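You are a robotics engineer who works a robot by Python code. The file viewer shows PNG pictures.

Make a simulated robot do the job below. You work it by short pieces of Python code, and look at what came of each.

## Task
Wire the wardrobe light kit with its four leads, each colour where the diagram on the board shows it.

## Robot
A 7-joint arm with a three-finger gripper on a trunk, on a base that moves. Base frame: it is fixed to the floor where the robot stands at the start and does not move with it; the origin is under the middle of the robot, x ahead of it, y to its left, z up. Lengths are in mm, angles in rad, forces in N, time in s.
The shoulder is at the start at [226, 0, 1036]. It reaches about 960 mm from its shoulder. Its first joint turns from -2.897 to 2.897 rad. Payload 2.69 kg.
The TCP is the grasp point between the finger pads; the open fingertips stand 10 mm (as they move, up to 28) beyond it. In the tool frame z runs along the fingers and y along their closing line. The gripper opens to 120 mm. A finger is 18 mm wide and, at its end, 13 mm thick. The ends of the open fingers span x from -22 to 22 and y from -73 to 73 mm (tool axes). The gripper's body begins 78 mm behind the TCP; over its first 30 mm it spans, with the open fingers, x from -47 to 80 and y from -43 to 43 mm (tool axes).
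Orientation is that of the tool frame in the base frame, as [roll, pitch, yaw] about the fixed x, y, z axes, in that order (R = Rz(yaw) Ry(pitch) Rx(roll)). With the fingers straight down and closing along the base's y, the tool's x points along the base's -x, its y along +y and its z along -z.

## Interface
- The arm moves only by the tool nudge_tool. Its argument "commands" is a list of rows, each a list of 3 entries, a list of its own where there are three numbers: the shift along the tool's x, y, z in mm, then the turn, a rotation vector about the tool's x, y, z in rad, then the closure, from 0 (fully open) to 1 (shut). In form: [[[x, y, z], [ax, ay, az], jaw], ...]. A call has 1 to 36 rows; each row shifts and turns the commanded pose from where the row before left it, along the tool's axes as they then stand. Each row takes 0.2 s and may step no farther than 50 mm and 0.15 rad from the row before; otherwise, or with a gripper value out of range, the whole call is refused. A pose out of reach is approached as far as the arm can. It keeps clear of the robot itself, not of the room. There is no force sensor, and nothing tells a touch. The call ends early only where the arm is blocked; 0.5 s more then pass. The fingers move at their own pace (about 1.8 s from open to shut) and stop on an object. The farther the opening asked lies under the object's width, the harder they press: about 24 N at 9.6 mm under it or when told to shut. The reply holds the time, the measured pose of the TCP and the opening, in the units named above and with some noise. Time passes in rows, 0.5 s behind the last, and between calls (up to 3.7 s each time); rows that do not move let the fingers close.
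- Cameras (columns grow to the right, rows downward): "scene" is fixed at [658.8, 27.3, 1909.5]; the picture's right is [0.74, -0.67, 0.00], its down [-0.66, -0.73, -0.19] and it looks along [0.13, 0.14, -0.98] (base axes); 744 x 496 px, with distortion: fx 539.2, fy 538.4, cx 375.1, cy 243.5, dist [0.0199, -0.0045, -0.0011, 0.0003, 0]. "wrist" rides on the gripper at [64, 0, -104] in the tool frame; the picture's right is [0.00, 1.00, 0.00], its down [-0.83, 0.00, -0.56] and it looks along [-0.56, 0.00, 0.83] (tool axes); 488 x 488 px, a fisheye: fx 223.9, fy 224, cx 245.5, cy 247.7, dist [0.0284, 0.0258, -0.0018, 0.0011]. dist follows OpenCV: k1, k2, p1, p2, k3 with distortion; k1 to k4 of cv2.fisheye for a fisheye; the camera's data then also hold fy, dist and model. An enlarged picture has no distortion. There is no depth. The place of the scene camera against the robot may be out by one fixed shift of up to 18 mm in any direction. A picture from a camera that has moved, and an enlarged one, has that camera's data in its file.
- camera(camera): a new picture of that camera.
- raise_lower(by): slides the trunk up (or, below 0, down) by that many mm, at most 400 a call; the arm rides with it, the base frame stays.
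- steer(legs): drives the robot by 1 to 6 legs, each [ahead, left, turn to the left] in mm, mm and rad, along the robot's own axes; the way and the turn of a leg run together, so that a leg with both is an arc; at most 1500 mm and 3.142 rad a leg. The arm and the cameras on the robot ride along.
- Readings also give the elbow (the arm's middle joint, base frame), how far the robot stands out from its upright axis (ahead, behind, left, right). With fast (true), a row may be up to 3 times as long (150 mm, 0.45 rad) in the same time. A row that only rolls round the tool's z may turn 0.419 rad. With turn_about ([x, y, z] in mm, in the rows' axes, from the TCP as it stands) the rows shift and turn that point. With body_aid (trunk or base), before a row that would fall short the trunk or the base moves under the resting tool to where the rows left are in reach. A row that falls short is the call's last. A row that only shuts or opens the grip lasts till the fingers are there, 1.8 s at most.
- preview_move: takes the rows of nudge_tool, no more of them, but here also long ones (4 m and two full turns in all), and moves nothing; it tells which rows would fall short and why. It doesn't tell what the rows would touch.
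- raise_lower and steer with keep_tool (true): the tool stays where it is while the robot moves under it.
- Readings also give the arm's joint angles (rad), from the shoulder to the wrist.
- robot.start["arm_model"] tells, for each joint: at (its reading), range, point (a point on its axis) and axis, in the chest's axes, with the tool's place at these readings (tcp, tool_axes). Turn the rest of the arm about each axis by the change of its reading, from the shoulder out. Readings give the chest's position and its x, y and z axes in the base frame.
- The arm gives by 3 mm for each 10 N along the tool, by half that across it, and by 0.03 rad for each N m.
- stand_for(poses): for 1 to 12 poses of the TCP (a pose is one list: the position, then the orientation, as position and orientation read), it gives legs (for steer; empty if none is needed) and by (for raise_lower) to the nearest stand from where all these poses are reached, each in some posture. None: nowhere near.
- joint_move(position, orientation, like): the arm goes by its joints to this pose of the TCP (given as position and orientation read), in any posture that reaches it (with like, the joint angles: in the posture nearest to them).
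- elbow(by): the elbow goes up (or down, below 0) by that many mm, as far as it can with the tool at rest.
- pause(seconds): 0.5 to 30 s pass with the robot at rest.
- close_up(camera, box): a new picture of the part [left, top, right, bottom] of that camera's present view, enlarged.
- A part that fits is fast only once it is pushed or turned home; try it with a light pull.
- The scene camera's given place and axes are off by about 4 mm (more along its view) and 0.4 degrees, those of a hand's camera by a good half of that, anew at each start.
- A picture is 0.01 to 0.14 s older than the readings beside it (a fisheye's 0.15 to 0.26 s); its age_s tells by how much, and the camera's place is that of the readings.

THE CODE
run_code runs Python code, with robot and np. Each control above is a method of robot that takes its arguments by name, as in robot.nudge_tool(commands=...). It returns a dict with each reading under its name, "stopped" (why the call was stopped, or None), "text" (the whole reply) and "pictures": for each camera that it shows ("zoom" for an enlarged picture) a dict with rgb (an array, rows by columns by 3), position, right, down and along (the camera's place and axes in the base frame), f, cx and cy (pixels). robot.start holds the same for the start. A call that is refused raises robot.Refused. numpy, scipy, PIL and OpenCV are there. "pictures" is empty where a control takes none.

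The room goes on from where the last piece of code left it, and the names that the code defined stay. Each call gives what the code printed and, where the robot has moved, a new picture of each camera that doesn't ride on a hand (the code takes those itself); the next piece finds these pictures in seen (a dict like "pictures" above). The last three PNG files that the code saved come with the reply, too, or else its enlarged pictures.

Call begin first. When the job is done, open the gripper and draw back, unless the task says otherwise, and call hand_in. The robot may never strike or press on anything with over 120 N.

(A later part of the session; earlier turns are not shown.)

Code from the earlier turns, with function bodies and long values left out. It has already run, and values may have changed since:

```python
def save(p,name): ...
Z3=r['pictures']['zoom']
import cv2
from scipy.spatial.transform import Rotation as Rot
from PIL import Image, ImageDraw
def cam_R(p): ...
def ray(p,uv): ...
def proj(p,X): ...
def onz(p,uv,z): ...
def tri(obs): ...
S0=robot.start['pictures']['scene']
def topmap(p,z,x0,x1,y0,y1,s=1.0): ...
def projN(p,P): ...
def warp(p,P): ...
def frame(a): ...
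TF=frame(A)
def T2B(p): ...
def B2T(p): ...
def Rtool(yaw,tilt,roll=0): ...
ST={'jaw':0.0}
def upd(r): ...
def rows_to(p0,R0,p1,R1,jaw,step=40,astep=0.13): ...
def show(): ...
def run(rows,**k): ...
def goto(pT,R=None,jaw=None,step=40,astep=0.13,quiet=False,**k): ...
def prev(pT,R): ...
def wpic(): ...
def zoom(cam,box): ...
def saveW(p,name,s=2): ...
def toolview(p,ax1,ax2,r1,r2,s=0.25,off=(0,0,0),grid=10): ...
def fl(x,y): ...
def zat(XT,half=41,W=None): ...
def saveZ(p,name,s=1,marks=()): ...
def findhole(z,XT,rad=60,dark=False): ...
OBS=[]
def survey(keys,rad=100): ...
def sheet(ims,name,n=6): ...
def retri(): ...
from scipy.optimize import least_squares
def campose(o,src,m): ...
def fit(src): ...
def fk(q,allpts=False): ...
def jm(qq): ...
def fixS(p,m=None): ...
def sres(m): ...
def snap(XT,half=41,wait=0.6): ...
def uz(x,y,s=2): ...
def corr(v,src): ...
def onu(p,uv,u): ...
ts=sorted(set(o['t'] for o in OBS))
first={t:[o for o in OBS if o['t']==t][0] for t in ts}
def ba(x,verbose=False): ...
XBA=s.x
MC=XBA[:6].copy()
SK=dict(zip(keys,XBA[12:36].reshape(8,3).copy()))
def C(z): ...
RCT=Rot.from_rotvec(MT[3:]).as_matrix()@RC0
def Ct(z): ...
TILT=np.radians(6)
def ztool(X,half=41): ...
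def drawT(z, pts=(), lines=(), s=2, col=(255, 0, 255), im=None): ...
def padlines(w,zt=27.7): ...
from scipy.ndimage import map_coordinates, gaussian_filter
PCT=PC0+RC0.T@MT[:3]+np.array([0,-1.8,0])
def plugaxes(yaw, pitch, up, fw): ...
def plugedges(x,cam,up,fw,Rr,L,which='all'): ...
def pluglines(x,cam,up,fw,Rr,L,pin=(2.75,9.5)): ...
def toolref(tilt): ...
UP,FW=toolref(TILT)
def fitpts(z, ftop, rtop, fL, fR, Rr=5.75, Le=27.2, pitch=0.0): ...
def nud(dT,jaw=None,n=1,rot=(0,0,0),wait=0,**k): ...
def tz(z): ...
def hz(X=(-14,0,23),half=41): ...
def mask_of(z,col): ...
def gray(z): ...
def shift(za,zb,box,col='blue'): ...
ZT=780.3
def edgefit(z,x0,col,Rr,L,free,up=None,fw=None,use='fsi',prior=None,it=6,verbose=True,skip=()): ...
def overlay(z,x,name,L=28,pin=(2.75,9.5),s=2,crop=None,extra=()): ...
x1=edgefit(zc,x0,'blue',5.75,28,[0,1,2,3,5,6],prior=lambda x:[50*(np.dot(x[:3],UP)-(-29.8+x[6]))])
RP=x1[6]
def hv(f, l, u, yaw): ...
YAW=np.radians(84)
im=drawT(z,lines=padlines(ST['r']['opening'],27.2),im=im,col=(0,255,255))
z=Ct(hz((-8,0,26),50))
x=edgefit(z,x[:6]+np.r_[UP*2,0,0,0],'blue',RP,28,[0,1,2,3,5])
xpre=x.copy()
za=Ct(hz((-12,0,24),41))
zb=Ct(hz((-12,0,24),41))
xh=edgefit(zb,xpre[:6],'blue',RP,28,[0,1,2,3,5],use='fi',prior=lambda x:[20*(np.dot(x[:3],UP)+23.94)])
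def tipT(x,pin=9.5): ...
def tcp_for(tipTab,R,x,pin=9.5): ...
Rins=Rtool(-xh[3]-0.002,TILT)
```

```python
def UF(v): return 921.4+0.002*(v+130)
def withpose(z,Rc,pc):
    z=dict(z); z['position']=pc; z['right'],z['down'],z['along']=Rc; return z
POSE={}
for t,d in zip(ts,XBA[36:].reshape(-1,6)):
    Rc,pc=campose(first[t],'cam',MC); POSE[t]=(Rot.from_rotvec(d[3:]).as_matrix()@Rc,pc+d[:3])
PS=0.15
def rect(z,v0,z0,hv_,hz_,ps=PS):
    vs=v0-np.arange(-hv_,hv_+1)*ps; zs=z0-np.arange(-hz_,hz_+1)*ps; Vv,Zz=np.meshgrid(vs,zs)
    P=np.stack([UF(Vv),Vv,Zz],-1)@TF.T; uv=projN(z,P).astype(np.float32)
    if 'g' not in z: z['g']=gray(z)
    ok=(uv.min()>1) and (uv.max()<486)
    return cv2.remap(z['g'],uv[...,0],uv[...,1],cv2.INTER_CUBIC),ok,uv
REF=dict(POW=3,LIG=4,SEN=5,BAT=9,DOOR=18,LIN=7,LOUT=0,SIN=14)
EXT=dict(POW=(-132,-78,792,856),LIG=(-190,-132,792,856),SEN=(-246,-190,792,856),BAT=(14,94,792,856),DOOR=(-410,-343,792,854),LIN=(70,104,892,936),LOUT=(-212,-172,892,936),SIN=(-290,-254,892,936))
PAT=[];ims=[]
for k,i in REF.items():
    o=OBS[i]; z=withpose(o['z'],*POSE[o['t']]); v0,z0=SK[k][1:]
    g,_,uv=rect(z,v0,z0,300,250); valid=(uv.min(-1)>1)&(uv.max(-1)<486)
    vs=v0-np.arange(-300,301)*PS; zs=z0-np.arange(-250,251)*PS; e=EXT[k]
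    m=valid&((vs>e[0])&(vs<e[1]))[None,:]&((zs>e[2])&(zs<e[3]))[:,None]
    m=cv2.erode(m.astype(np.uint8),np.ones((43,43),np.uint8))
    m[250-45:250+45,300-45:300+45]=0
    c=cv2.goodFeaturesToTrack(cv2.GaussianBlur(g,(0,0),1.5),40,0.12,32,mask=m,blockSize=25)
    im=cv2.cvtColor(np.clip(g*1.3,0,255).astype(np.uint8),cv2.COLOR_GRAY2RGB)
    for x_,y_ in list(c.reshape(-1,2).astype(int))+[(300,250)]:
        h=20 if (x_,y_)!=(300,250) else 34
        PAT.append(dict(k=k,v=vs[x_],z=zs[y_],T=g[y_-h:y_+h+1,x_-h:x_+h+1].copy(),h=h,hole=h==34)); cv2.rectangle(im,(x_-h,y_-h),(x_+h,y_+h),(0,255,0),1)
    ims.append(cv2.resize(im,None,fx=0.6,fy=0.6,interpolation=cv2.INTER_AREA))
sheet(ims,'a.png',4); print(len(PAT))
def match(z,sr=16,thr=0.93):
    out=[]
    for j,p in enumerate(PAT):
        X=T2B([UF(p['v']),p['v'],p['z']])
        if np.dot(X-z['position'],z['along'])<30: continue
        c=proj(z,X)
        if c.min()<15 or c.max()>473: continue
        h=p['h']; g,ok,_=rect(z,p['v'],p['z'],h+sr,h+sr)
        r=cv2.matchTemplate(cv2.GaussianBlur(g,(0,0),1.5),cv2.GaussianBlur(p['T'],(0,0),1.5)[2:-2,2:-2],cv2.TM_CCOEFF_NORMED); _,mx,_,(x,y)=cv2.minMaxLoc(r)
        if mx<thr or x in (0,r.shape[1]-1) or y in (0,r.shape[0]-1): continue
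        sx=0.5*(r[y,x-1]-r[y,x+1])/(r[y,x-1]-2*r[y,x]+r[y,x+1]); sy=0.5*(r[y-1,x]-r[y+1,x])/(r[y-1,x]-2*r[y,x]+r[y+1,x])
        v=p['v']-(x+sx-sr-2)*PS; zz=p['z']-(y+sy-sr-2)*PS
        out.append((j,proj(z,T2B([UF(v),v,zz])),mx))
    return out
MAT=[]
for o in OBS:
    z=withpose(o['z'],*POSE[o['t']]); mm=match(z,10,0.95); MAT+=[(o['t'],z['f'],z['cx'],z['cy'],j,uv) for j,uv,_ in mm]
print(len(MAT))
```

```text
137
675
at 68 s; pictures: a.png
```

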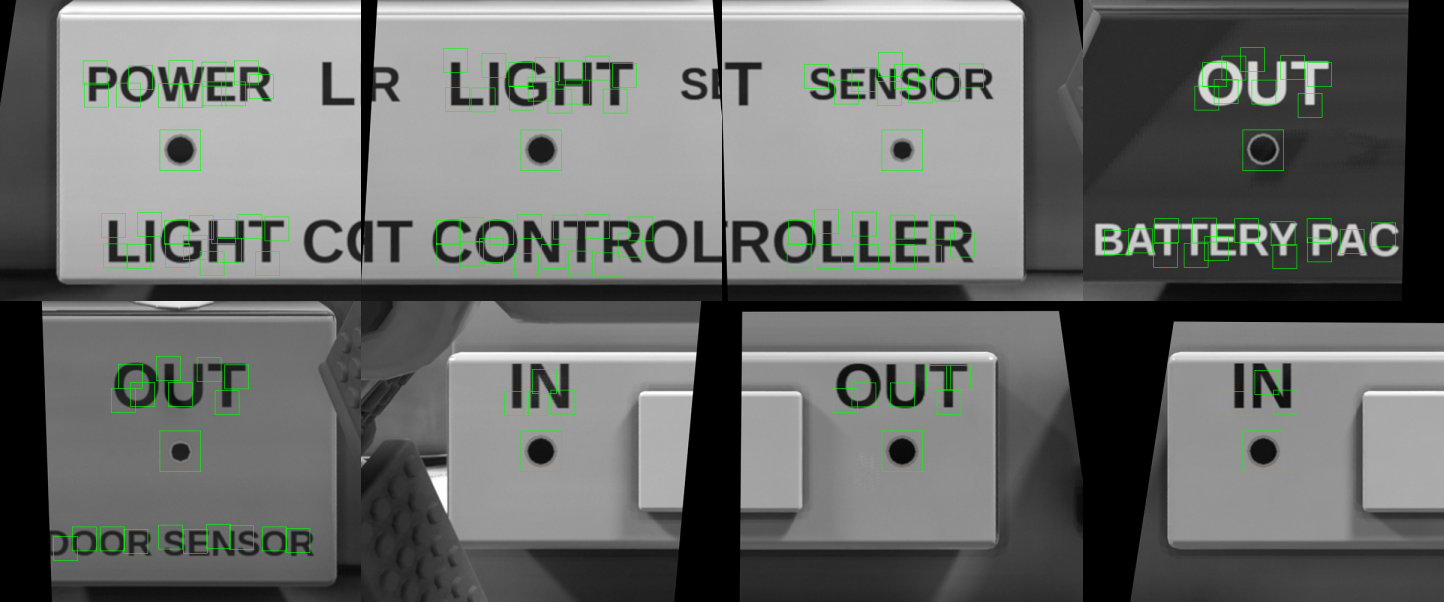

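```python
FACE=dict(POW=0,LIG=0,SEN=0,BAT=1,DOOR=2,LIN=3,LOUT=3,SIN=4)
mt_=np.array([ts.index(m[0]) for m in MAT]); mj=np.array([m[4] for m in MAT]); muv=np.array([m[5] for m in MAT]); mf=np.array([m[1] for m in MAT]); mc_=np.array([m[2:4] for m in MAT])
pf=np.array([FACE[p['k']] for p in PAT]); pv0=np.array([[p['v'],p['z']] for p in PAT]); NP=len(PAT); NT=len(ts)
hi={p['k']:j for j,p in enumerate(PAT) if p['hole']}
def ba2(x,verbose=False):
    D=x[:6*NT].reshape(-1,6); du=x[6*NT:6*NT+5]; pv=pv0+x[6*NT+5:].reshape(-1,2)
    Rs=np.array([Rot.from_rotvec(d[3:]).as_matrix()@POSE[t][0] for t,d in zip(ts,D)]); ps=np.array([POSE[t][1]+d[:3] for t,d in zip(ts,D)])
    X=np.c_[UF(pv[:,0])+du[pf],pv]@TF.T
    c=np.einsum('nij,nj->ni',Rs[mt_],X[mj]-ps[mt_]); e=mf[:,None]*c[:,:2]/c[:,2:]+mc_-muv
    if verbose: print('rms',np.sqrt((e**2).mean()),'med',np.median(np.abs(e)),'du',du,'\n',np.c_[D[:,:3],D[:,3:]*1000],{k:pv[j] for k,j in hi.items()})
    e=e/0.25; e=np.sign(e)*np.sqrt(2*(np.sqrt(1+e**2)-1))
    return np.r_[e.ravel(),(D[:,:3]/0.5).ravel(),(D[:,3:]/0.0013).ravel(),du/0.5,x[6*NT+5:]/3,[(pv[hi[k],1]-pv[hi['LIG'],1])/0.1 for k in ('POW','SEN','BAT','DOOR')],[(pv[hi[k],1]-pv[hi['LOUT'],1])/0.1 for k in ('LIN','SIN')]]
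s=least_squares(ba2,np.zeros(6*NT+5+2*NP),x_scale=np.r_[np.tile([1,1,1,.002,.002,.002],NT),np.ones(5+2*NP)],max_nfev=15); ba2(s.x,True)
du=s.x[6*NT:6*NT+5]; pv=pv0+s.x[6*NT+5:].reshape(-1,2); PX=np.c_[UF(pv[:,0])+du[pf],pv]
for k,j in hi.items(): SK[k]=PX[j].copy()
for j,p in enumerate(PAT): p['v'],p['z']=pv[j]
def locate(k,extra=(),verbose=True,half=50):
    W=C(wpic()); zs=[]
    for off in [(0,0,0)]+list(extra):
        c=proj(W,T2B(SK[k]+off)); c=np.clip(c,half+1,486-half)
        zs.append(C(zoom('wrist',[c[0]-half,c[1]-half,c[0]+half,c[1]+half])))
    R0=cam_R(zs[0]); p0=np.array(zs[0]['position']); d=np.zeros(6)
    for it,(sr,thr) in enumerate(((22,0.94),(5,0.95))):
        Rc=Rot.from_rotvec(d[3:]).as_matrix()@R0; M=[]
        for z in zs: M+=[(z,j,uv) for j,uv,_ in match(withpose(z,Rc,p0+d[:3]),sr,thr)]
        if len(M)<2: print('too few matches',len(M)); break
        X=np.array([T2B(PX[j]) for _,j,_ in M]); uv=np.array([m[2] for m in M]); f=np.array([m[0]['f'] for m in M]); cc=np.array([[m[0]['cx'],m[0]['cy']] for m in M])
        def res(d):
            c=(X-p0-d[:3])@(Rot.from_rotvec(d[3:]).as_matrix()@R0).T
            return np.r_[((f[:,None]*c[:,:2]/c[:,2:]+cc-uv)/0.4).ravel(),d[:3]/1.0,d[3:]/0.002]
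        s=least_squares(res,d,loss='soft_l1',x_scale=[1,1,1,.002,.002,.002]); s=least_squares(res,s.x,loss='cauchy',f_scale=2,x_scale=[1,1,1,.002,.002,.002]); d=s.x
    Rc=Rot.from_rotvec(d[3:]).as_matrix()@R0; pc=p0+d[:3]
    Rt=Rc.T@RCT; pt=pc-Rt@PCT
    if verbose and len(M)>=2:
        cov=np.linalg.inv(s.jac.T@s.jac)
        print('  loc n',len(M),'med px',round(float(np.median(np.abs(s.fun[:-6]))*0.4),2),'d',B2T(d[:3]),d[3:]*1000,'tcp vis-read',B2T(pt-ST['p']))
    return dict(R=Rt,p=pt,z=zs[0],zc=withpose(zs[0],Rc,pc),n=len(M))
def offset(Lc,k,x,pin=9.5):
    tip=B2T(Lc['p']+Lc['R']@tipT(x,pin)); a=B2T(Lc['R']@plugaxes(x[3],x[4],UP,FW)[0])
    print('  tip - socket',tip-SK[k],'axis yaw/pitch deg',np.degrees([np.arctan2(a[1],a[0]),np.arcsin(a[2])]))
    return tip-SK[k]
SIDE=[(0,60,0),(0,-60,0)]
Lc=locate('LIG',SIDE); e=offset(Lc,'LIG',xh)
Lc=locate('LIG',[]); e=offset(Lc,'LIG',xh)
Lc=locate('LIG',SIDE); e=offset(Lc,'LIG',xh)
```

```text
rms 0.15433232591333795 med 0.05635029522710511 du [0.2  0.37 0.13 0.28 0.34] 
 [[-0.09  0.   -0.28  2.07 -0.9  -0.08]
 [ 0.15 -0.66  0.18  0.04 -2.51  0.51]
 [ 0.22 -0.15 -0.42  2.59 -2.86  0.07]
 [-0.3   0.27 -0.17  2.35 -0.24  0.75]
 [-0.19 -0.33 -0.11  2.5  -2.32  1.15]
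 [-0.25 -0.43  0.47  1.85 -1.6  -2.  ]
 [-0.09 -0.28 -0.03  1.22 -2.29  0.63]] {'POW': array([-102.98,  829.15]), 'LIG': array([-161.13,  829.17]), 'SEN': array([-219.15,  829.21]), 'BAT': array([ 53.8 , 828.95]), 'DOOR': array([-376.27,  829.25]), 'LIN': array([ 88.76, 914.44]), 'LOUT': array([-191.14,  914.38]), 'SIN': array([-271.12,  914.35])}
  loc n 28 med px 0.07 d [1.1  0.65 1.95] [ 1.37 -6.47  5.8 ] tcp vis-read [0.68 2.3  1.56]
  tip - socket [-39.77   4.4   16.81] axis yaw/pitch deg [0.46 0.11]
  loc n 15 med px 0.1 d [1.09 1.67 2.1 ] [ 0.77 -1.94  1.74] tcp vis-read [0.63 2.79 1.66]
  tip - socket [-39.83   4.64  16.89] axis yaw/pitch deg [0.11 0.07]
  loc n 28 med px 0.07 d [1.1  0.65 1.95] [ 1.38 -6.49  5.8 ] tcp vis-read [0.68 2.3  1.56]
  tip - socket [-39.77   4.4   16.81] axis yaw/pitch deg [0.46 0.11]
at 68 s; pictures: 173_zoom.png, 174_zoom.png, 175_zoom.png
```

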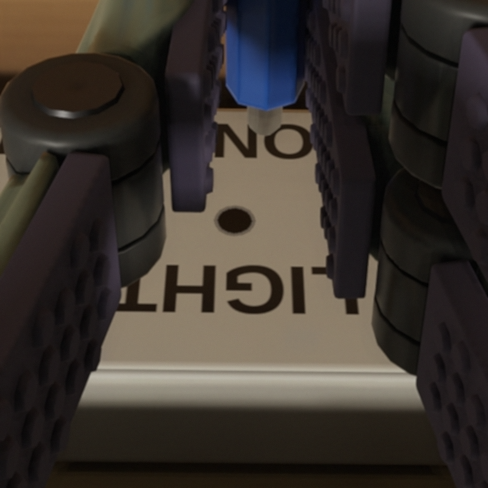

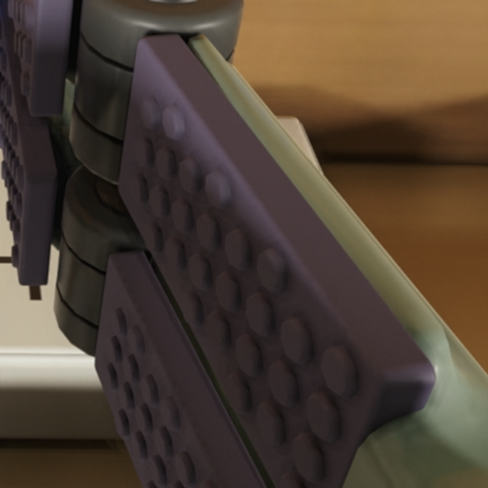

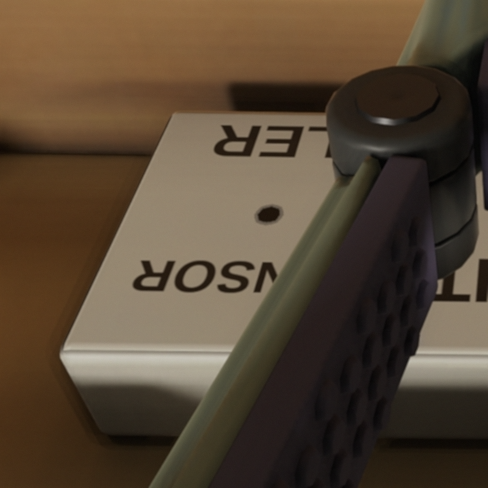

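```python
def servo(k,x,tgt,extra,pin=9.5,tol=0.25,nmax=5,gain=1.0):
    tgt=np.array(tgt,float)
    for i in range(nmax+1):
        Lc=locate(k,extra); e=offset(Lc,k,x,pin); d=tgt-e
        if Lc['n']<3: print('few matches'); break
        if (np.abs(d[1:]).max()<tol and abs(d[0])<0.8) or i==nmax: break
        nud(d*gain,n=int(np.ceil(np.linalg.norm(d)/10)),wait=3)
    return Lc,e
def handpic(name,k=None,Lc=None,x=None,pin=(2.75,9.5),half=41):
    z=Ct(hz((-24,0,24),half)); im=saveZ(z,None,2)
    if x is not None:
        im=drawT(z,[tipT(x,pin[1]),x[:3]],im=im)
    if Lc is not None:
        Xs=Lc['R'].T@(T2B(SK[k])-Lc['p']); im=drawT(z,[Xs],im=im,col=(0,255,0))
    if name: Image.fromarray(im).save(name)
    return z
EX=[(0,-60,0)]
Lc,e=servo('LIG',xh,[-14,0,0],EX,nmax=2)
handpic('a.png','LIG',Lc,xh)
Lc,e=servo('LIG',xh,[-4,0,0],EX)
zh=handpic('b.png','LIG',Lc,xh)
```

```text
loc n 27 med px 0.07 d [1.11 0.65 1.95] [ 1.35 -6.48  5.81] tcp vis-read [0.69 2.3  1.56]
  tip - socket [-39.76   4.39  16.81] axis yaw/pitch deg [0.46 0.11]
  loc n 21 med px 0.09 d [-1.2  -0.43  0.23] [ 1.21 -1.69  1.17] tcp vis-read [ 0.41  1.38 -1.13]
  tip - socket [-13.99  -1.56  -1.77] axis yaw/pitch deg [0.08 0.43]
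  loc n 21 med px 0.08 d [ 0.38 -0.9   0.08] [ 1.71 -2.67 -1.05] tcp vis-read [0.29 1.23 0.04]
  tip - socket [-13.14  -0.42   1.31] axis yaw/pitch deg [0.09 0.45]
  loc n 21 med px 0.08 d [ 0.31 -0.94  0.03] [ 1.53 -3.07 -0.69] tcp vis-read [ 0.28  1.18 -0.13]
  tip - socket [-13.15  -0.45   1.13] axis yaw/pitch deg [0.12 0.44]
  loc n 25 med px 0.11 d [-1.05 -0.2   0.76] [ 2.29 -1.36  0.91] tcp vis-read [1.01 2.41 0.96]
  tip - socket [-4.78  0.05 -0.09] axis yaw/pitch deg [0.1  0.41]
at 73 s; pictures: scene, a.png, b.png
```

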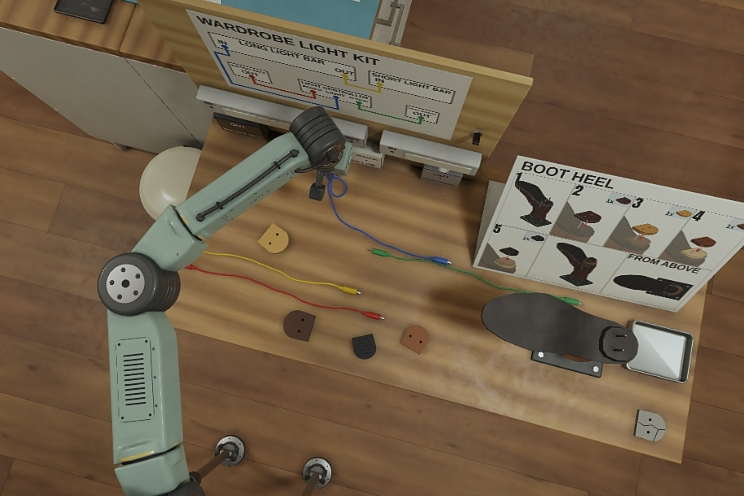

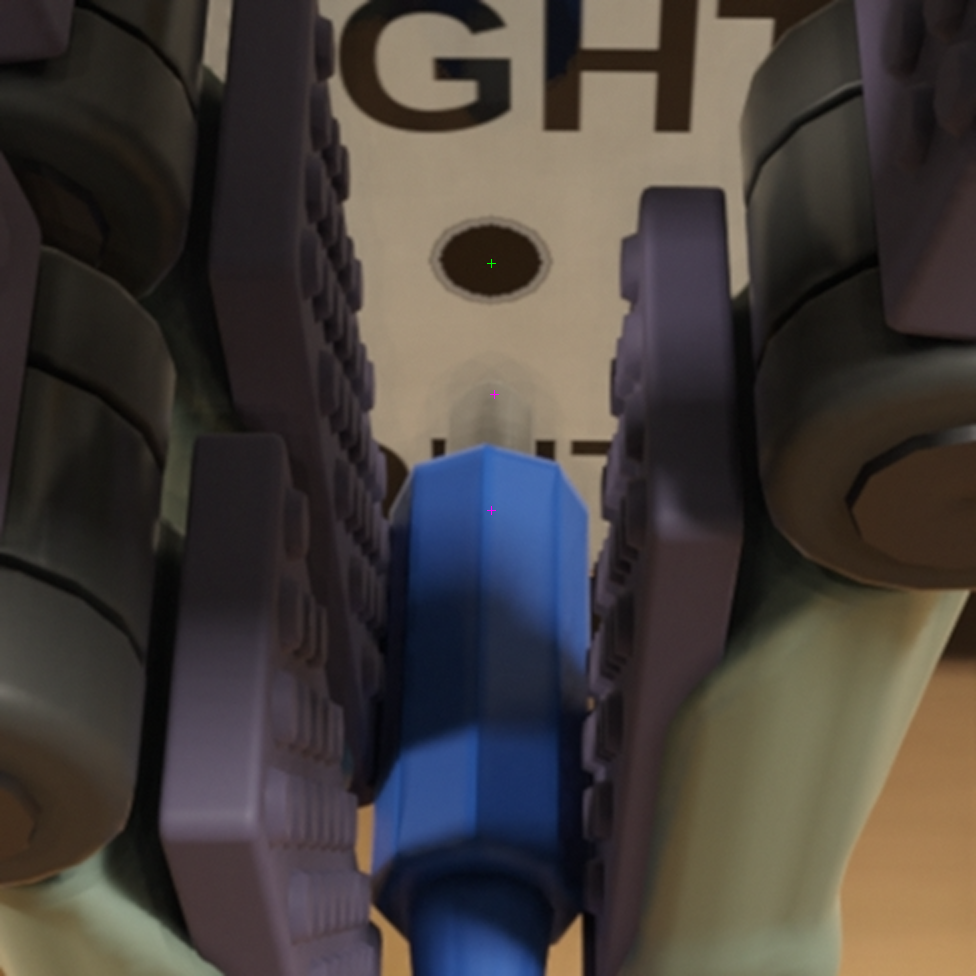

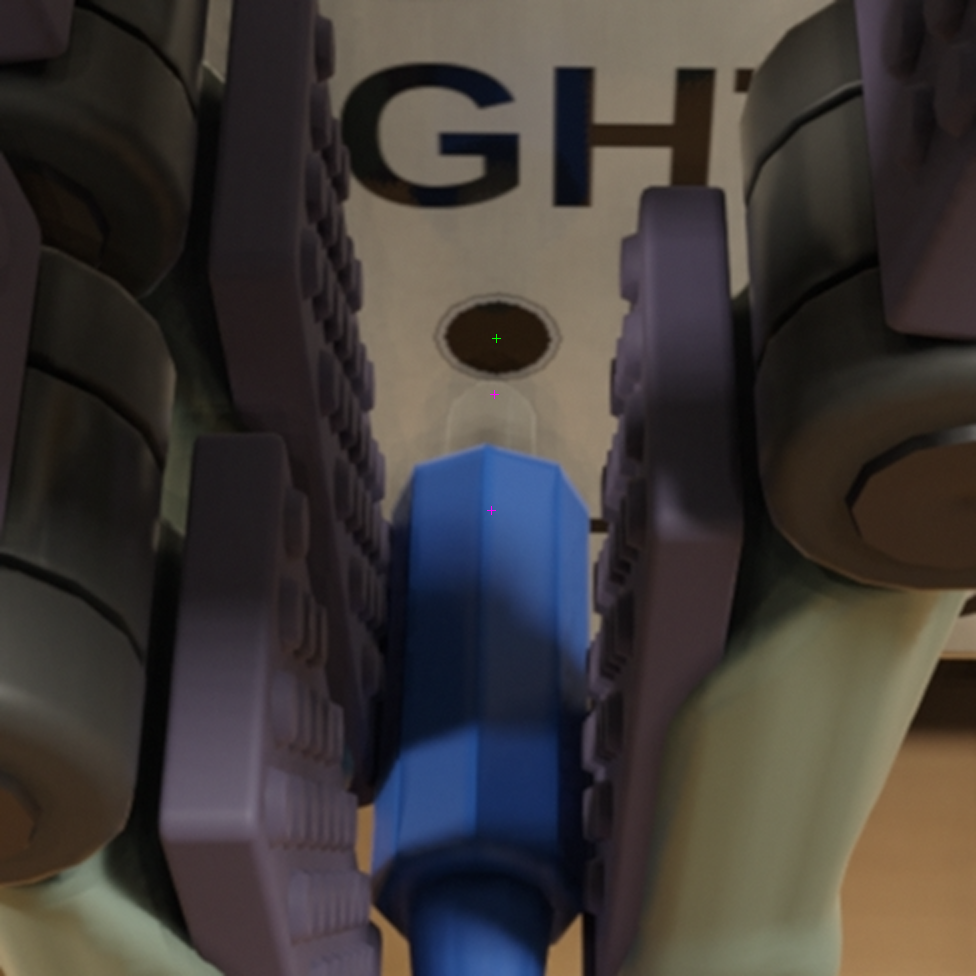

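```python
def plugshift(za,zb,col,box=None):
    # image shift of the plug's front end in the hand picture
    if box is None:
        c=proj(za,XH[:3]); box=(int(c[0]-44),int(c[1]-15),int(c[0]+44),int(c[1]+42))
    return shift(za,zb,box,col)
XH=xh
ims=[]
for i in range(3):
    d=np.array([2.5,-e[1]*0.7,-e[2]*0.7]) if e[0]<0 else np.array([2.5,0,0])
    nud(d,wait=3); Lc=locate('LIG',EX); e=offset(Lc,'LIG',xh)
    z=handpic(None); print('  plug shift px',plugshift(zh,z,'blue'),ST['r']['stopped'])
    ims.append(saveZ(z,None,2)[200:700,290:690])
sheet(ims,'a.png',3)
```

```text
loc n 24 med px 0.06 d [ 1.22 -1.01  0.78] [ 1.86 -1.58 -1.16] tcp vis-read [0.24 0.8  0.37]
  tip - socket [-2.14 -0.07 -0.15] axis yaw/pitch deg [0.08 0.48]
  plug shift px (array([-0.02,  0.06], dtype=float32), 0.9990186095237732) None
  loc n 26 med px 0.09 d [-0.3  -1.02 -0.8 ] [ 2.39 -2.62  0.56] tcp vis-read [-0.01  1.72 -0.11]
  tip - socket [0.27 0.05 0.02] axis yaw/pitch deg [0.11 0.4 ]
  plug shift px (array([-0.62,  1.25], dtype=float32), 0.9964708685874939) None
  loc n 24 med px 0.13 d [ 1.15 -1.07 -0.49] [ 1.47 -2.54  0.92] tcp vis-read [-0.21  1.64  0.74]
  tip - socket [1.52 0.08 0.  ] axis yaw/pitch deg [0.15 0.27]
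  plug shift px (array([-0.8 ,  1.23], dtype=float32), 0.9967033863067627) None
at 76 s; pictures: scene, a.png
```

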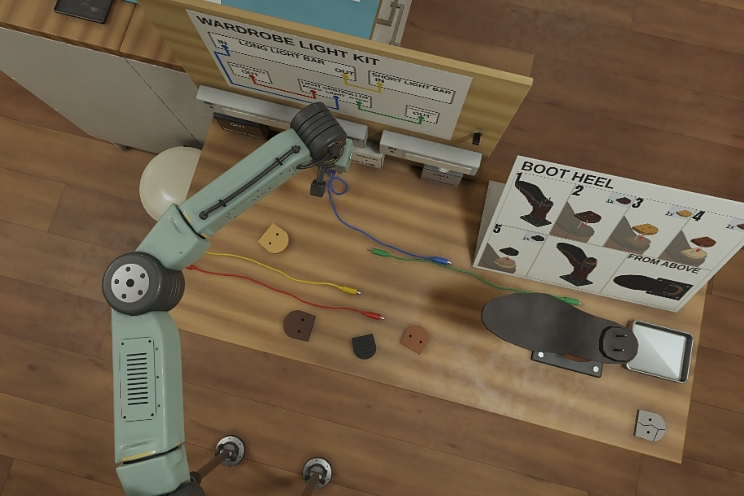

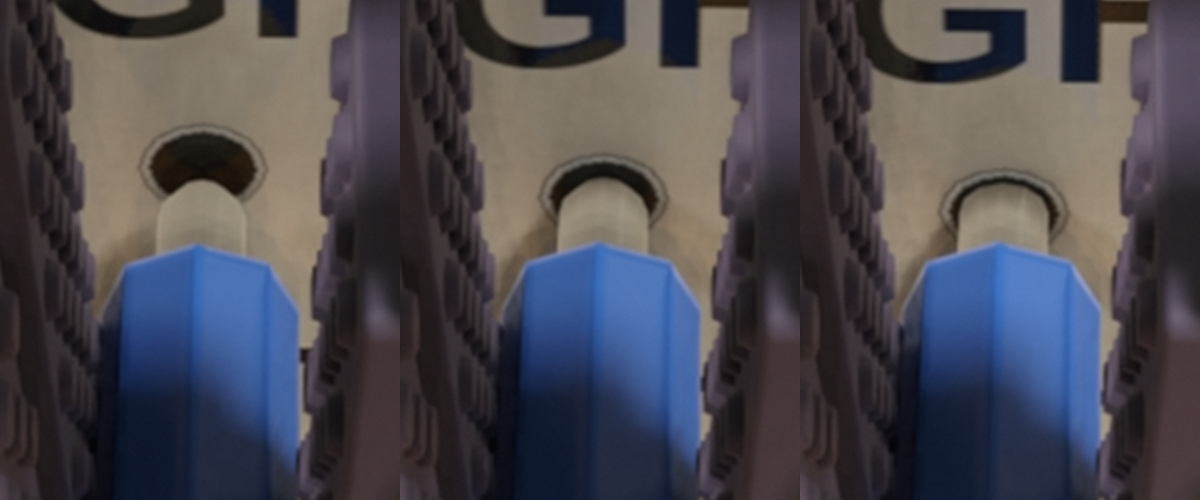

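```python
ims=[]
for i in range(4):
    nud([2.5,0,0.1],wait=3); Lc=locate('LIG',EX); e=offset(Lc,'LIG',xh)
    z=handpic(None); print('  plug shift px',plugshift(zh,z,'blue'),ST['r']['stopped'])
    ims.append(saveZ(z,None,2)[200:700,290:690])
sheet(ims,'a.png',4)
```

```text
loc n 25 med px 0.04 d [-0.85  0.07 -0.09] [ 1.28 -1.4   0.69] tcp vis-read [-0.19  1.05  0.23]
  tip - socket [3.18 0.15 0.09] axis yaw/pitch deg [-0.04  0.12]
  plug shift px (array([-1.06,  1.22], dtype=float32), 0.9944165945053101) None
  loc n 27 med px 0.04 d [ 0.12 -0.   -0.15] [ 1.9  -1.66 -0.57] tcp vis-read [-1.14  2.98  0.13]
  tip - socket [4.33 0.26 0.07] axis yaw/pitch deg [-0.07 -0.07]
  plug shift px (array([-1.59,  1.08], dtype=float32), 0.9952854514122009) None
  loc n 27 med px 0.03 d [ 0.09 -0.2  -0.74] [-0.07 -2.32  0.02] tcp vis-read [0.2  1.17 0.81]
  tip - socket [7.2  0.17 0.05] axis yaw/pitch deg [ 0.06 -0.09]
  plug shift px (array([-1.63,  1.05], dtype=float32), 0.9958850741386414) None
  loc n 25 med px 0.09 d [-0.9  -0.91  0.96] [ 2.03 -0.16 -0.4 ] tcp vis-read [-1.52  0.82  0.61]
  tip - socket [9.28 0.17 0.09] axis yaw/pitch deg [ 0.03 -0.17]
  plug shift px (array([-1.68,  1.63], dtype=float32), 0.991468608379364) None
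at 80 s; pictures: scene, a.png
```

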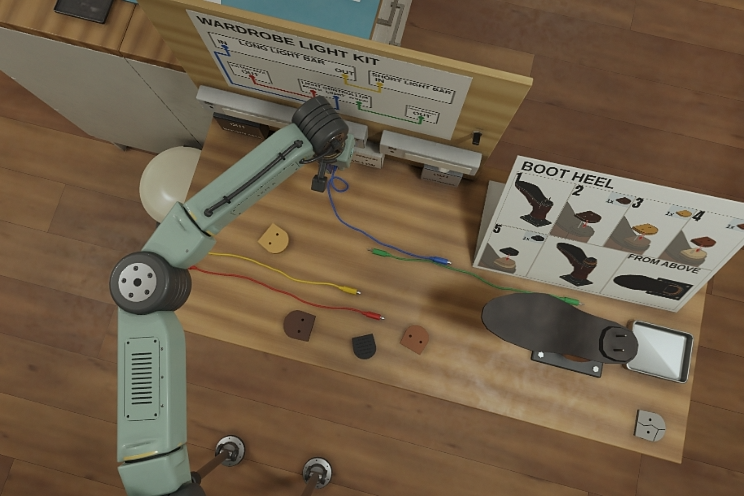

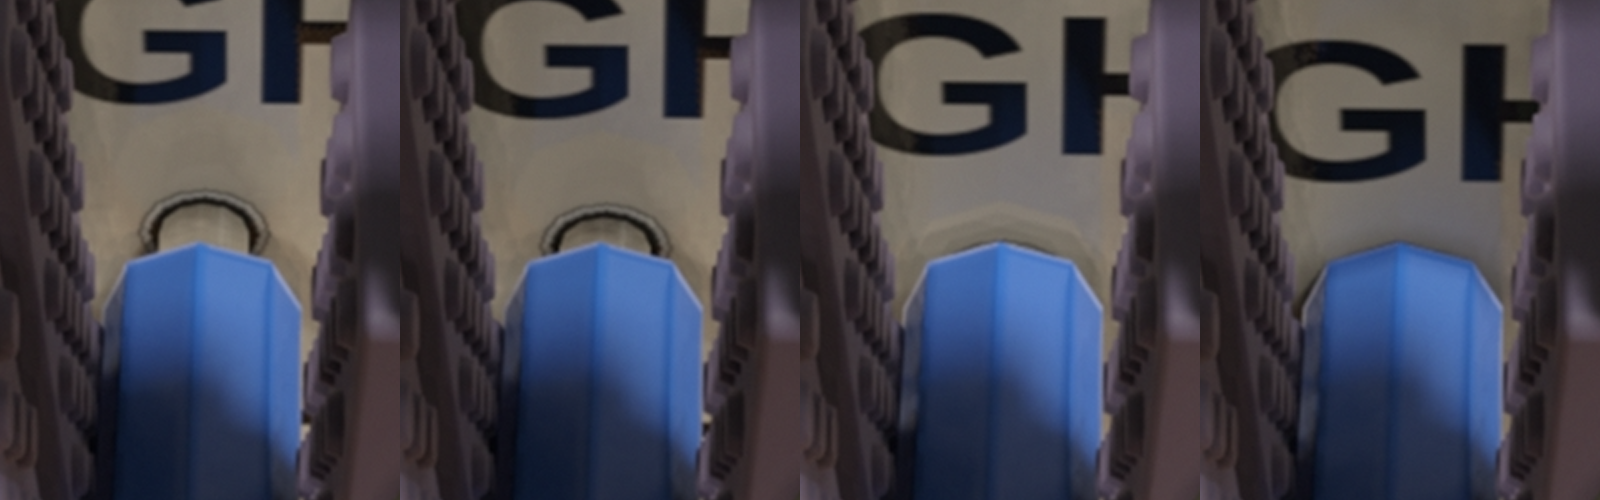

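```python
ims=[]
for i in range(2):
    nud([1.5,0,0],wait=3); Lc=locate('LIG',EX); e=offset(Lc,'LIG',xh)
    z=handpic(None); print('  plug shift px',plugshift(zh,z,'blue'),ST['r']['stopped'])
    ims.append(saveZ(z,None,2)[100:976,200:800])
sheet(ims,'a.png',2)
```

```text
loc n 25 med px 0.07 d [ 0.16 -0.56 -0.26] [ 3.46 -3.74  0.07] tcp vis-read [-1.49  0.74  0.6 ]
  tip - socket [9.29 0.16 0.03] axis yaw/pitch deg [ 0.19 -0.4 ]
  plug shift px (array([-1.68,  1.55], dtype=float32), 0.9906727075576782) None
  loc n 25 med px 0.05 d [-0.39  0.4   0.92] [ 1.81 -2.65 -1.23] tcp vis-read [-1.45  0.8   0.59]
  tip - socket [9.56 0.14 0.03] axis yaw/pitch deg [ 0.07 -0.7 ]
  plug shift px (array([-1.45,  0.18], dtype=float32), 0.9906345009803772) None
at 81 s; pictures: scene, a.png
```

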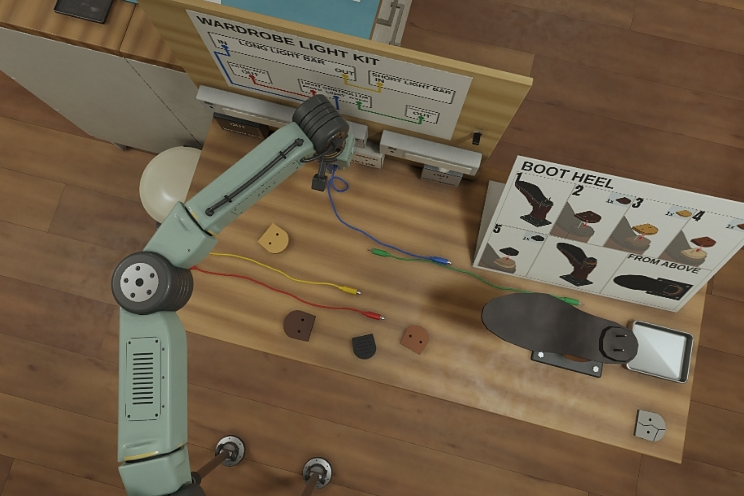

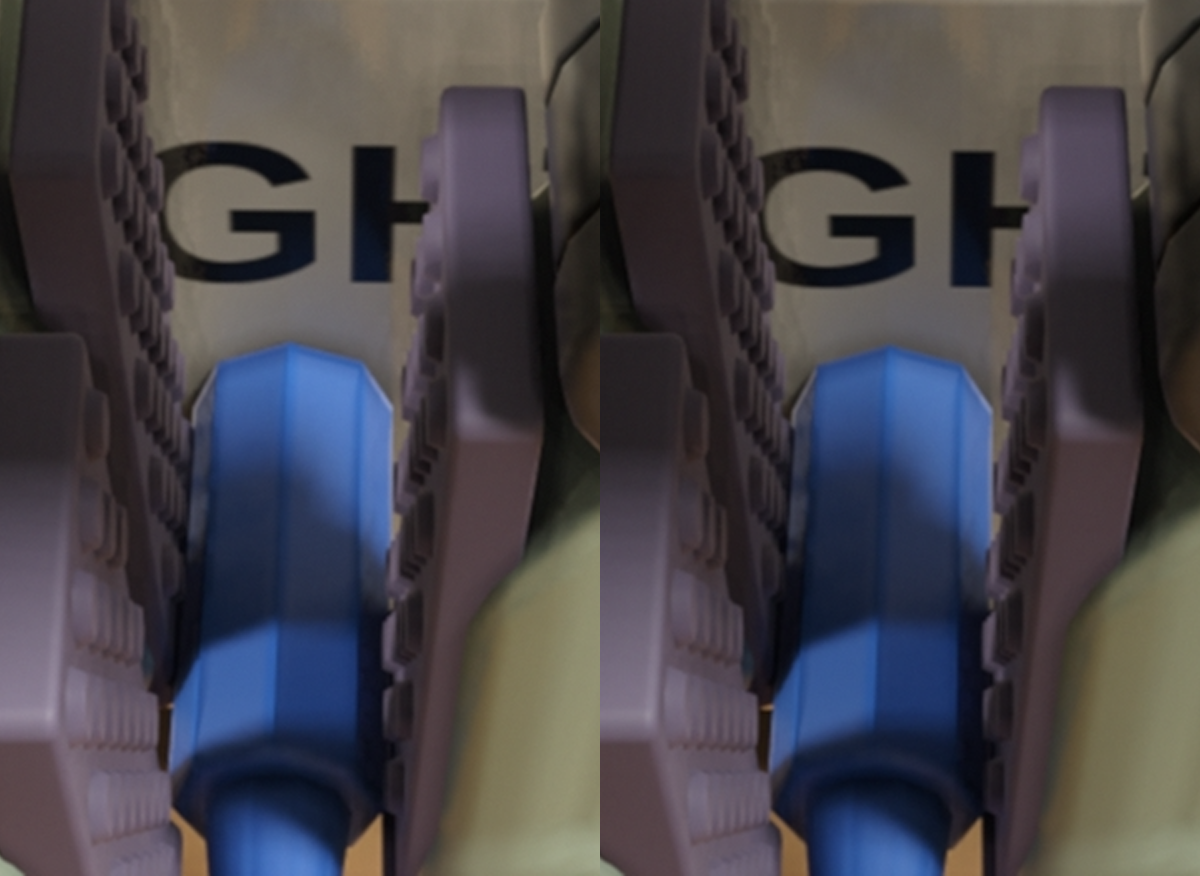

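```python
for d in (-4,-2.2,-1.5):
    nud([d,0,0],wait=3); Lc=locate('LIG',EX); e=offset(Lc,'LIG',xh)
    z=handpic(None); print('  plug shift px',plugshift(zh,z,'blue'),ST['r']['stopped'])
saveZ(z,'a.png',1)
```

```text
loc n 25 med px 0.04 d [ 0.27 -0.34 -0.67] [ 3.08 -2.    1.53] tcp vis-read [-1.5   0.78  0.64]
  tip - socket [9.56 0.16 0.19] axis yaw/pitch deg [ 0.09 -0.05]
  plug shift px (array([-1.48,  0.01], dtype=float32), 0.991322934627533) None
  loc n 25 med px 0.1 d [ 0.05 -0.23 -0.5 ] [ 3.75 -0.37 -0.32] tcp vis-read [-1.54  0.82  0.62]
  tip - socket [9.49 0.15 0.22] axis yaw/pitch deg [0.07 0.19]
  plug shift px (array([-1.46,  0.01], dtype=float32), 0.9918270111083984) None
  loc n 25 med px 0.06 d [ 0.13 -0.44  0.32] [ 2.01 -1.92  2.56] tcp vis-read [-1.46  0.71  0.54]
  tip - socket [9.48 0.14 0.2 ] axis yaw/pitch deg [0.07 0.58]
  plug shift px (array([-1.57,  0.08], dtype=float32), 0.992327868938446) None
at 84 s; pictures: scene, a.png
```

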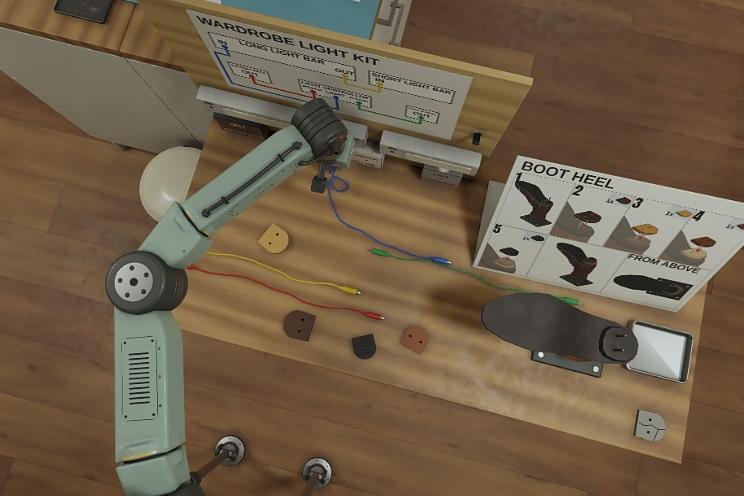

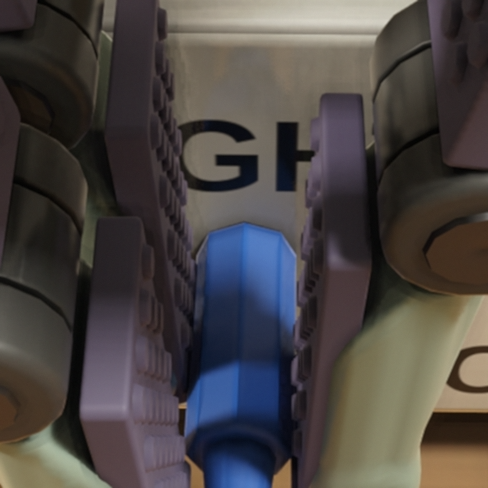

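```python
nud([1.0,0,0],wait=1)
nud([0,0,0],jaw=0.8,wait=2)
nud([-8,0,12],n=2); nud([-25,0,25],n=2,wait=2); show()
saveW(wpic(),'a.png')
goto([760,-60,950],Rtool(np.radians(30),TILT))
zs_=fixS(zoom('scene',[270,130,490,300])); save(zs_,'b.png')
```

```text
T [ 860.42 -162.64  890.5 ] open 23.5 q [-0.52  1.69  1.47  1.28 -1.58 -1.62 -0.76] elbowT [ 552.29   57.51 1075.  ] stopped None t 87.5
T [762.62 -59.42 951.  ] open 23.8 q [-0.89  1.78  1.36  1.66 -1.7  -1.73 -1.31] elbowT [ 473.03  158.36 1108.7 ] stopped None t 88.7
  err [2.62 0.58 1.  ] [0.003, -0.0003, 0.004]
at 89 s; pictures: scene, a.png, b.png
```

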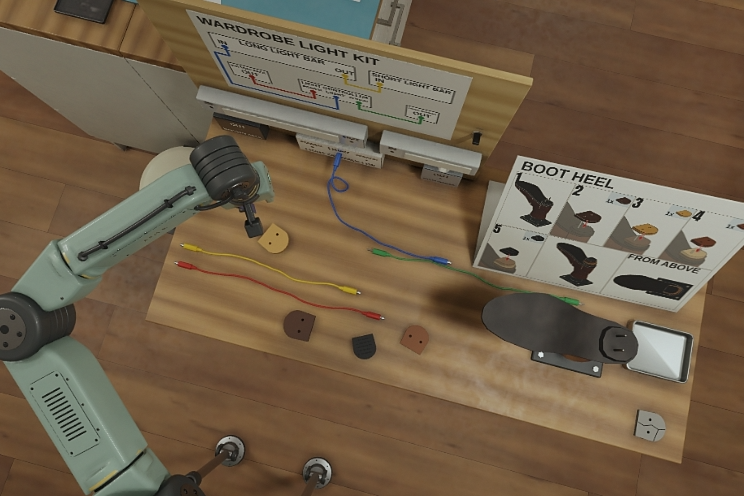

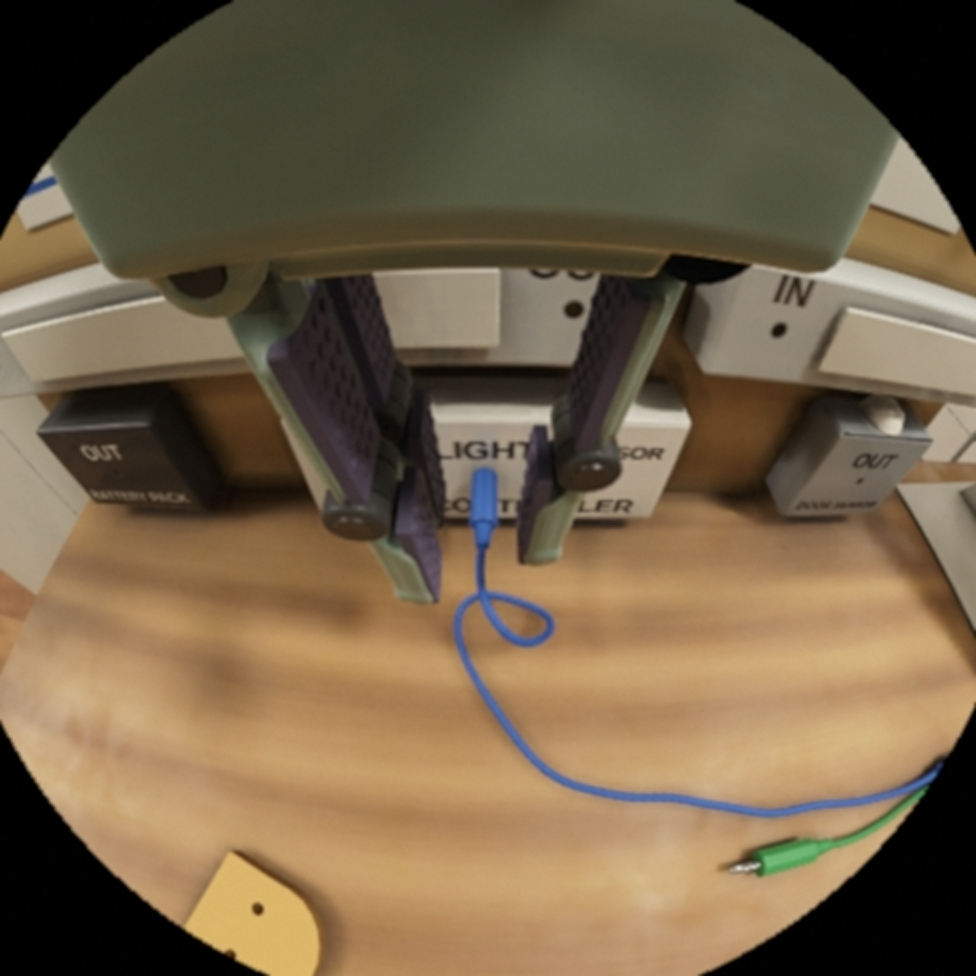

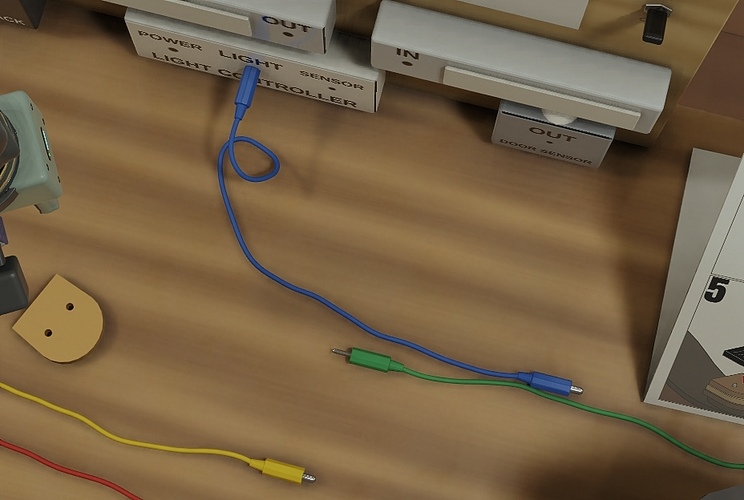

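```python
from scipy.optimize import minimize
def scene_plug(uvface,uvtail,z=None):
    p=fixS(S0) if z is None else z
    a=B2T(onz(p,uvface,ZT+6)); b=B2T(onz(p,uvtail,ZT+6)); return a,np.arctan2(a[1]-b[1],a[0]-b[0])
print('check blue L',scene_plug((152,34),(184,44),fixS(Z3)))
F,yw=scene_plug((547,392),(513,385),fixS(Z3)); print(F,np.degrees(yw))
def hover(F,yw,zt,jaw=0.8,**k):
    p=np.array([F[0]-26*np.cos(yw),F[1]-26*np.sin(yw),zt]); return goto(p,Rtool(yw,TILT),jaw=jaw,**k)
def silhouette(z,x,Rr,L,sc=0.5):
    a,l,u=plugaxes(x[3],x[4],UP,FW); ph=np.arange(12)*np.pi/6; ring=np.cos(ph)[:,None]*u+np.sin(ph)[:,None]*l
    im=np.zeros((int(488*sc),int(488*sc)),np.uint8)
    for (s0,r0),(s1,r1) in (((0,Rr*0.97),(L,Rr*0.97)),((L,3.9),(L+11,2.8))):
        P=np.r_[x[:3]-a*s0+ring*r0,x[:3]-a*s1+ring*r1]; uv=(projN(z,P)+0.5)*sc-0.5
        cv2.fillConvexPoly(im,cv2.convexHull(np.round(uv*16).astype(np.int32)),255,cv2.LINE_AA,4)
    return im/255.
def autofit(z,col,h,guess=(26,0,0),Rr=None,L=28,span=15,freeh=True):
    Rr=RP if Rr is None else Rr
    m=cv2.resize((mask_of(z,col)>0).astype(np.float32),None,fx=0.5,fy=0.5,interpolation=cv2.INTER_AREA); w=2*m-1
    mk=lambda y:np.r_[FW*y[0]+UP*h+np.array([0,y[1],0]),y[2]/50,0,0]
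    cost=lambda y:-(silhouette(z,mk(y),Rr,L)*w).sum()
    g=np.array([guess[0],guess[1],guess[2]*50]); c=[g+[a,b,0] for a in np.arange(-span,span+1,5) for b in np.arange(-span,span+1,5)]
    y=min(c,key=cost); y=minimize(cost,y,method='Nelder-Mead',options=dict(initial_simplex=np.r_[[y],y+np.eye(3)*3],xatol=0.05,fatol=0.5)).x
    best=None
    for roll in np.radians([-17,-6,6,17]):
        x=mk(y); x[5]=roll
        x=edgefit(z,x[:6],col,Rr,L,[0,1,2,3,5],verbose=False,prior=lambda x:[(np.dot(x[:3],UP)-h)*(0.3 if freeh else 20)])
        sc=edgescore(z,x,L)
        if best is None or sc>best[0]: best=(sc,x)
    x=best[1]; print('  plug fwd %.2f left %.2f h %.2f (expected %.2f) yaw %.2f roll %.1f score %.1f'%(np.dot(x[:3],FW),x[1],np.dot(x[:3],UP),h,np.degrees(x[3]),np.degrees(x[5]),best[0]))
    return x
def edgescore(z,x,L):
    im=gaussian_filter(np.asarray(z['rgb']).astype(float),(0.8,0.8,0)); g=np.sqrt((np.gradient(im,axis=0)**2+np.gradient(im,axis=1)**2).sum(-1))
    E,_,_=plugedges(x,np.array(z['position']),UP,FW,x[6],L); sc=[]
    for k,(a,b) in E.items():
        if k[0]=='r': continue
        uv=projN(z,a+(b-a)*np.linspace(0,1,20)[:,None]); sc.append(np.sqrt(map_coordinates(g,[uv[:,1],uv[:,0]],order=1)).mean())
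    return float(np.mean(sc))
def look(col,name=None,guess=(26,0,0),span=15,h=None,pin=(2.75,9.5),Rr=None,L=28,**k):
    if h is None: h=ZT+5.9-ST['p'][2]
    z=Ct(hz(FW*(guess[0]-12)+UP*h+np.array([0,guess[1],0]),50)); x=autofit(z,col,h,guess,span=span,Rr=Rr,L=L,**k)
    if name: overlay(z,x,name,L=L,pin=pin)
    return z,x
goto([680,-200,930],Rtool(np.radians(-30),TILT))
prev([F[0],F[1]+26,812],Rtool(yw,TILT))
hover(F,yw,880); hover(F,yw,835); upd(robot.pause(seconds=0.5))
z,x=look('red','a.png'); YAW=yw
```

```text
check blue L (array([830.19,  77.19, 786.3 ]), np.float64(1.5116383823788704))
[ 618.18 -328.11  786.3 ] -87.14935511782599
T [ 677.9  -203.22  929.6 ] open 23.8 q [-0.76  1.69  1.31  1.96 -1.72 -1.69 -0.7 ] elbowT [ 504.31  127.29 1086.2 ] stopped None t 91.0
  err [-2.1  -3.22 -0.4 ] [-0.0021, 0.0057, -0.0052]
every row is in reach
T [ 618.92 -300.15  880.6 ] open 23.8 q [-0.56  1.59  1.35  2.04 -1.7  -1.65  0.05] elbowT [ 547.8    72.54 1043.8 ] stopped None t 93.1
  err [2.03 2.   0.6 ] [0.0033, -0.0013, -0.0024]
T [ 615.04 -301.67  832.6 ] open 23.8 q [-0.57  1.52  1.44  2.07 -1.59 -1.61  0.04] elbowT [ 545.92   71.5  1015.4 ] stopped None t 93.9
  err [-1.85  0.47 -2.4 ] [-0.0033, 0.0007, 0.0025]
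  plug fwd 22.86 left -0.49 h -43.75 (expected -46.80) yaw -3.54 roll -29.6 score 4.2
at 94 s; pictures: scene, a.png
```

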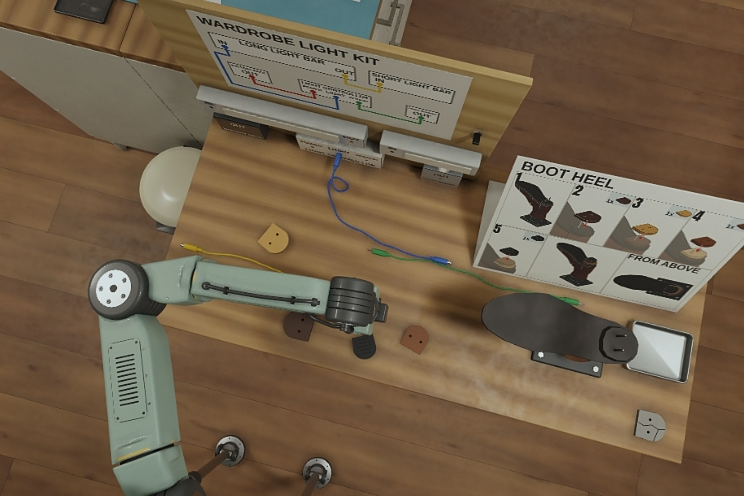

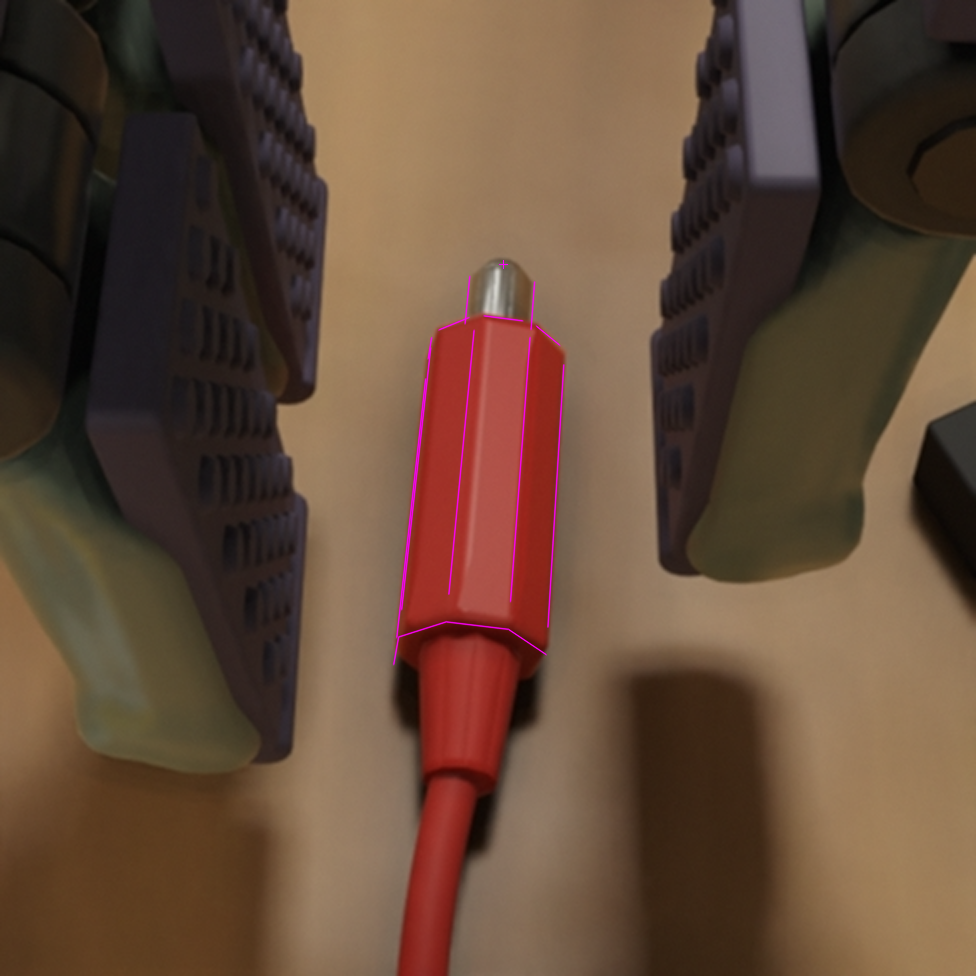

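```python
def align(x,dz,fwd=26.5,jaw=None):
    global YAW
    dy=x[3] if abs(x[3])>np.radians(0.7) else 0.
    f=np.dot(x[:3],FW); l=x[1]
    d=hv(f,l,0,YAW)-hv(fwd,0,0,YAW+dy)+[0,0,dz]; YAW+=dy
    nud(d,rot=UP*dy,n=int(max(1,np.ceil(np.linalg.norm(d)/12),np.ceil(abs(dy)/0.08))),wait=3,jaw=jaw)
def touch(col,x,h,step=1.3,nmax=9):
    box=FW*14+UP*(-26); z0=Ct(hz(box,50)); c=proj(z0,x[:3]); tot=np.zeros(2); n=0
    for i in range(nmax):
        nud([0,0,-step],wait=2); z1=Ct(hz(box,50)); cc=c+tot
        s,q=shift(z0,z1,(int(cc[0]-50),int(cc[1]-15),int(cc[0]+50),int(cc[1]+42)),col); tot+=s; z0=z1
        print('   down',i,s,round(q,3),round(ST['p'][2],1),round(C(z1)['position'][2]-96.2,1))
        n=n+1 if abs(s[1])<1.3 else 0
        if n>=2: return z1
    print('no touch seen'); return z1
z,x=look('red',freeh=False)
align(x,816-ST['p'][2]); show()
z,x=look('red',freeh=False,span=5)
align(x,-2,jaw=0.86); z,x=look('red','a.png',freeh=False,span=5)
z=touch('red',x,None)
z,x=look('red','b.png',h=-23.3,freeh=False,span=5)
```

```text
plug fwd 25.06 left -0.46 h -46.80 (expected -46.80) yaw -3.49 roll -33.8 score 3.9
T [ 616.76 -300.88  816.3 ] open 23.8 q [-0.58  1.49  1.48  2.07 -1.55 -1.58  0.11] elbowT [ 542.64   76.16 1013.1 ] stopped None t 95.5
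  plug fwd 25.97 left 0.06 h -30.10 (expected -30.10) yaw -0.25 roll -31.2 score 3.9
  plug fwd 25.00 left 0.06 h -27.20 (expected -27.20) yaw -0.19 roll -30.5 score 3.9
   down 0 [0.25 4.49] 0.997 812.7 -198.7
   down 1 [0.26 4.57] 0.997 813.2 -198.7
   down 2 [0.04 5.01] 0.999 810.5 -198.7
   down 3 [1.46 9.62] 0.996 809.3 -198.7
   down 4 [-0.71  0.48] 0.997 809.1 -198.7
   down 5 [-0.42  0.71] 0.997 809.1 -198.7
  plug fwd 26.52 left 0.22 h -23.30 (expected -23.30) yaw -0.26 roll -31.3 score 4.1
at 101 s; pictures: scene, a.png, b.png
```

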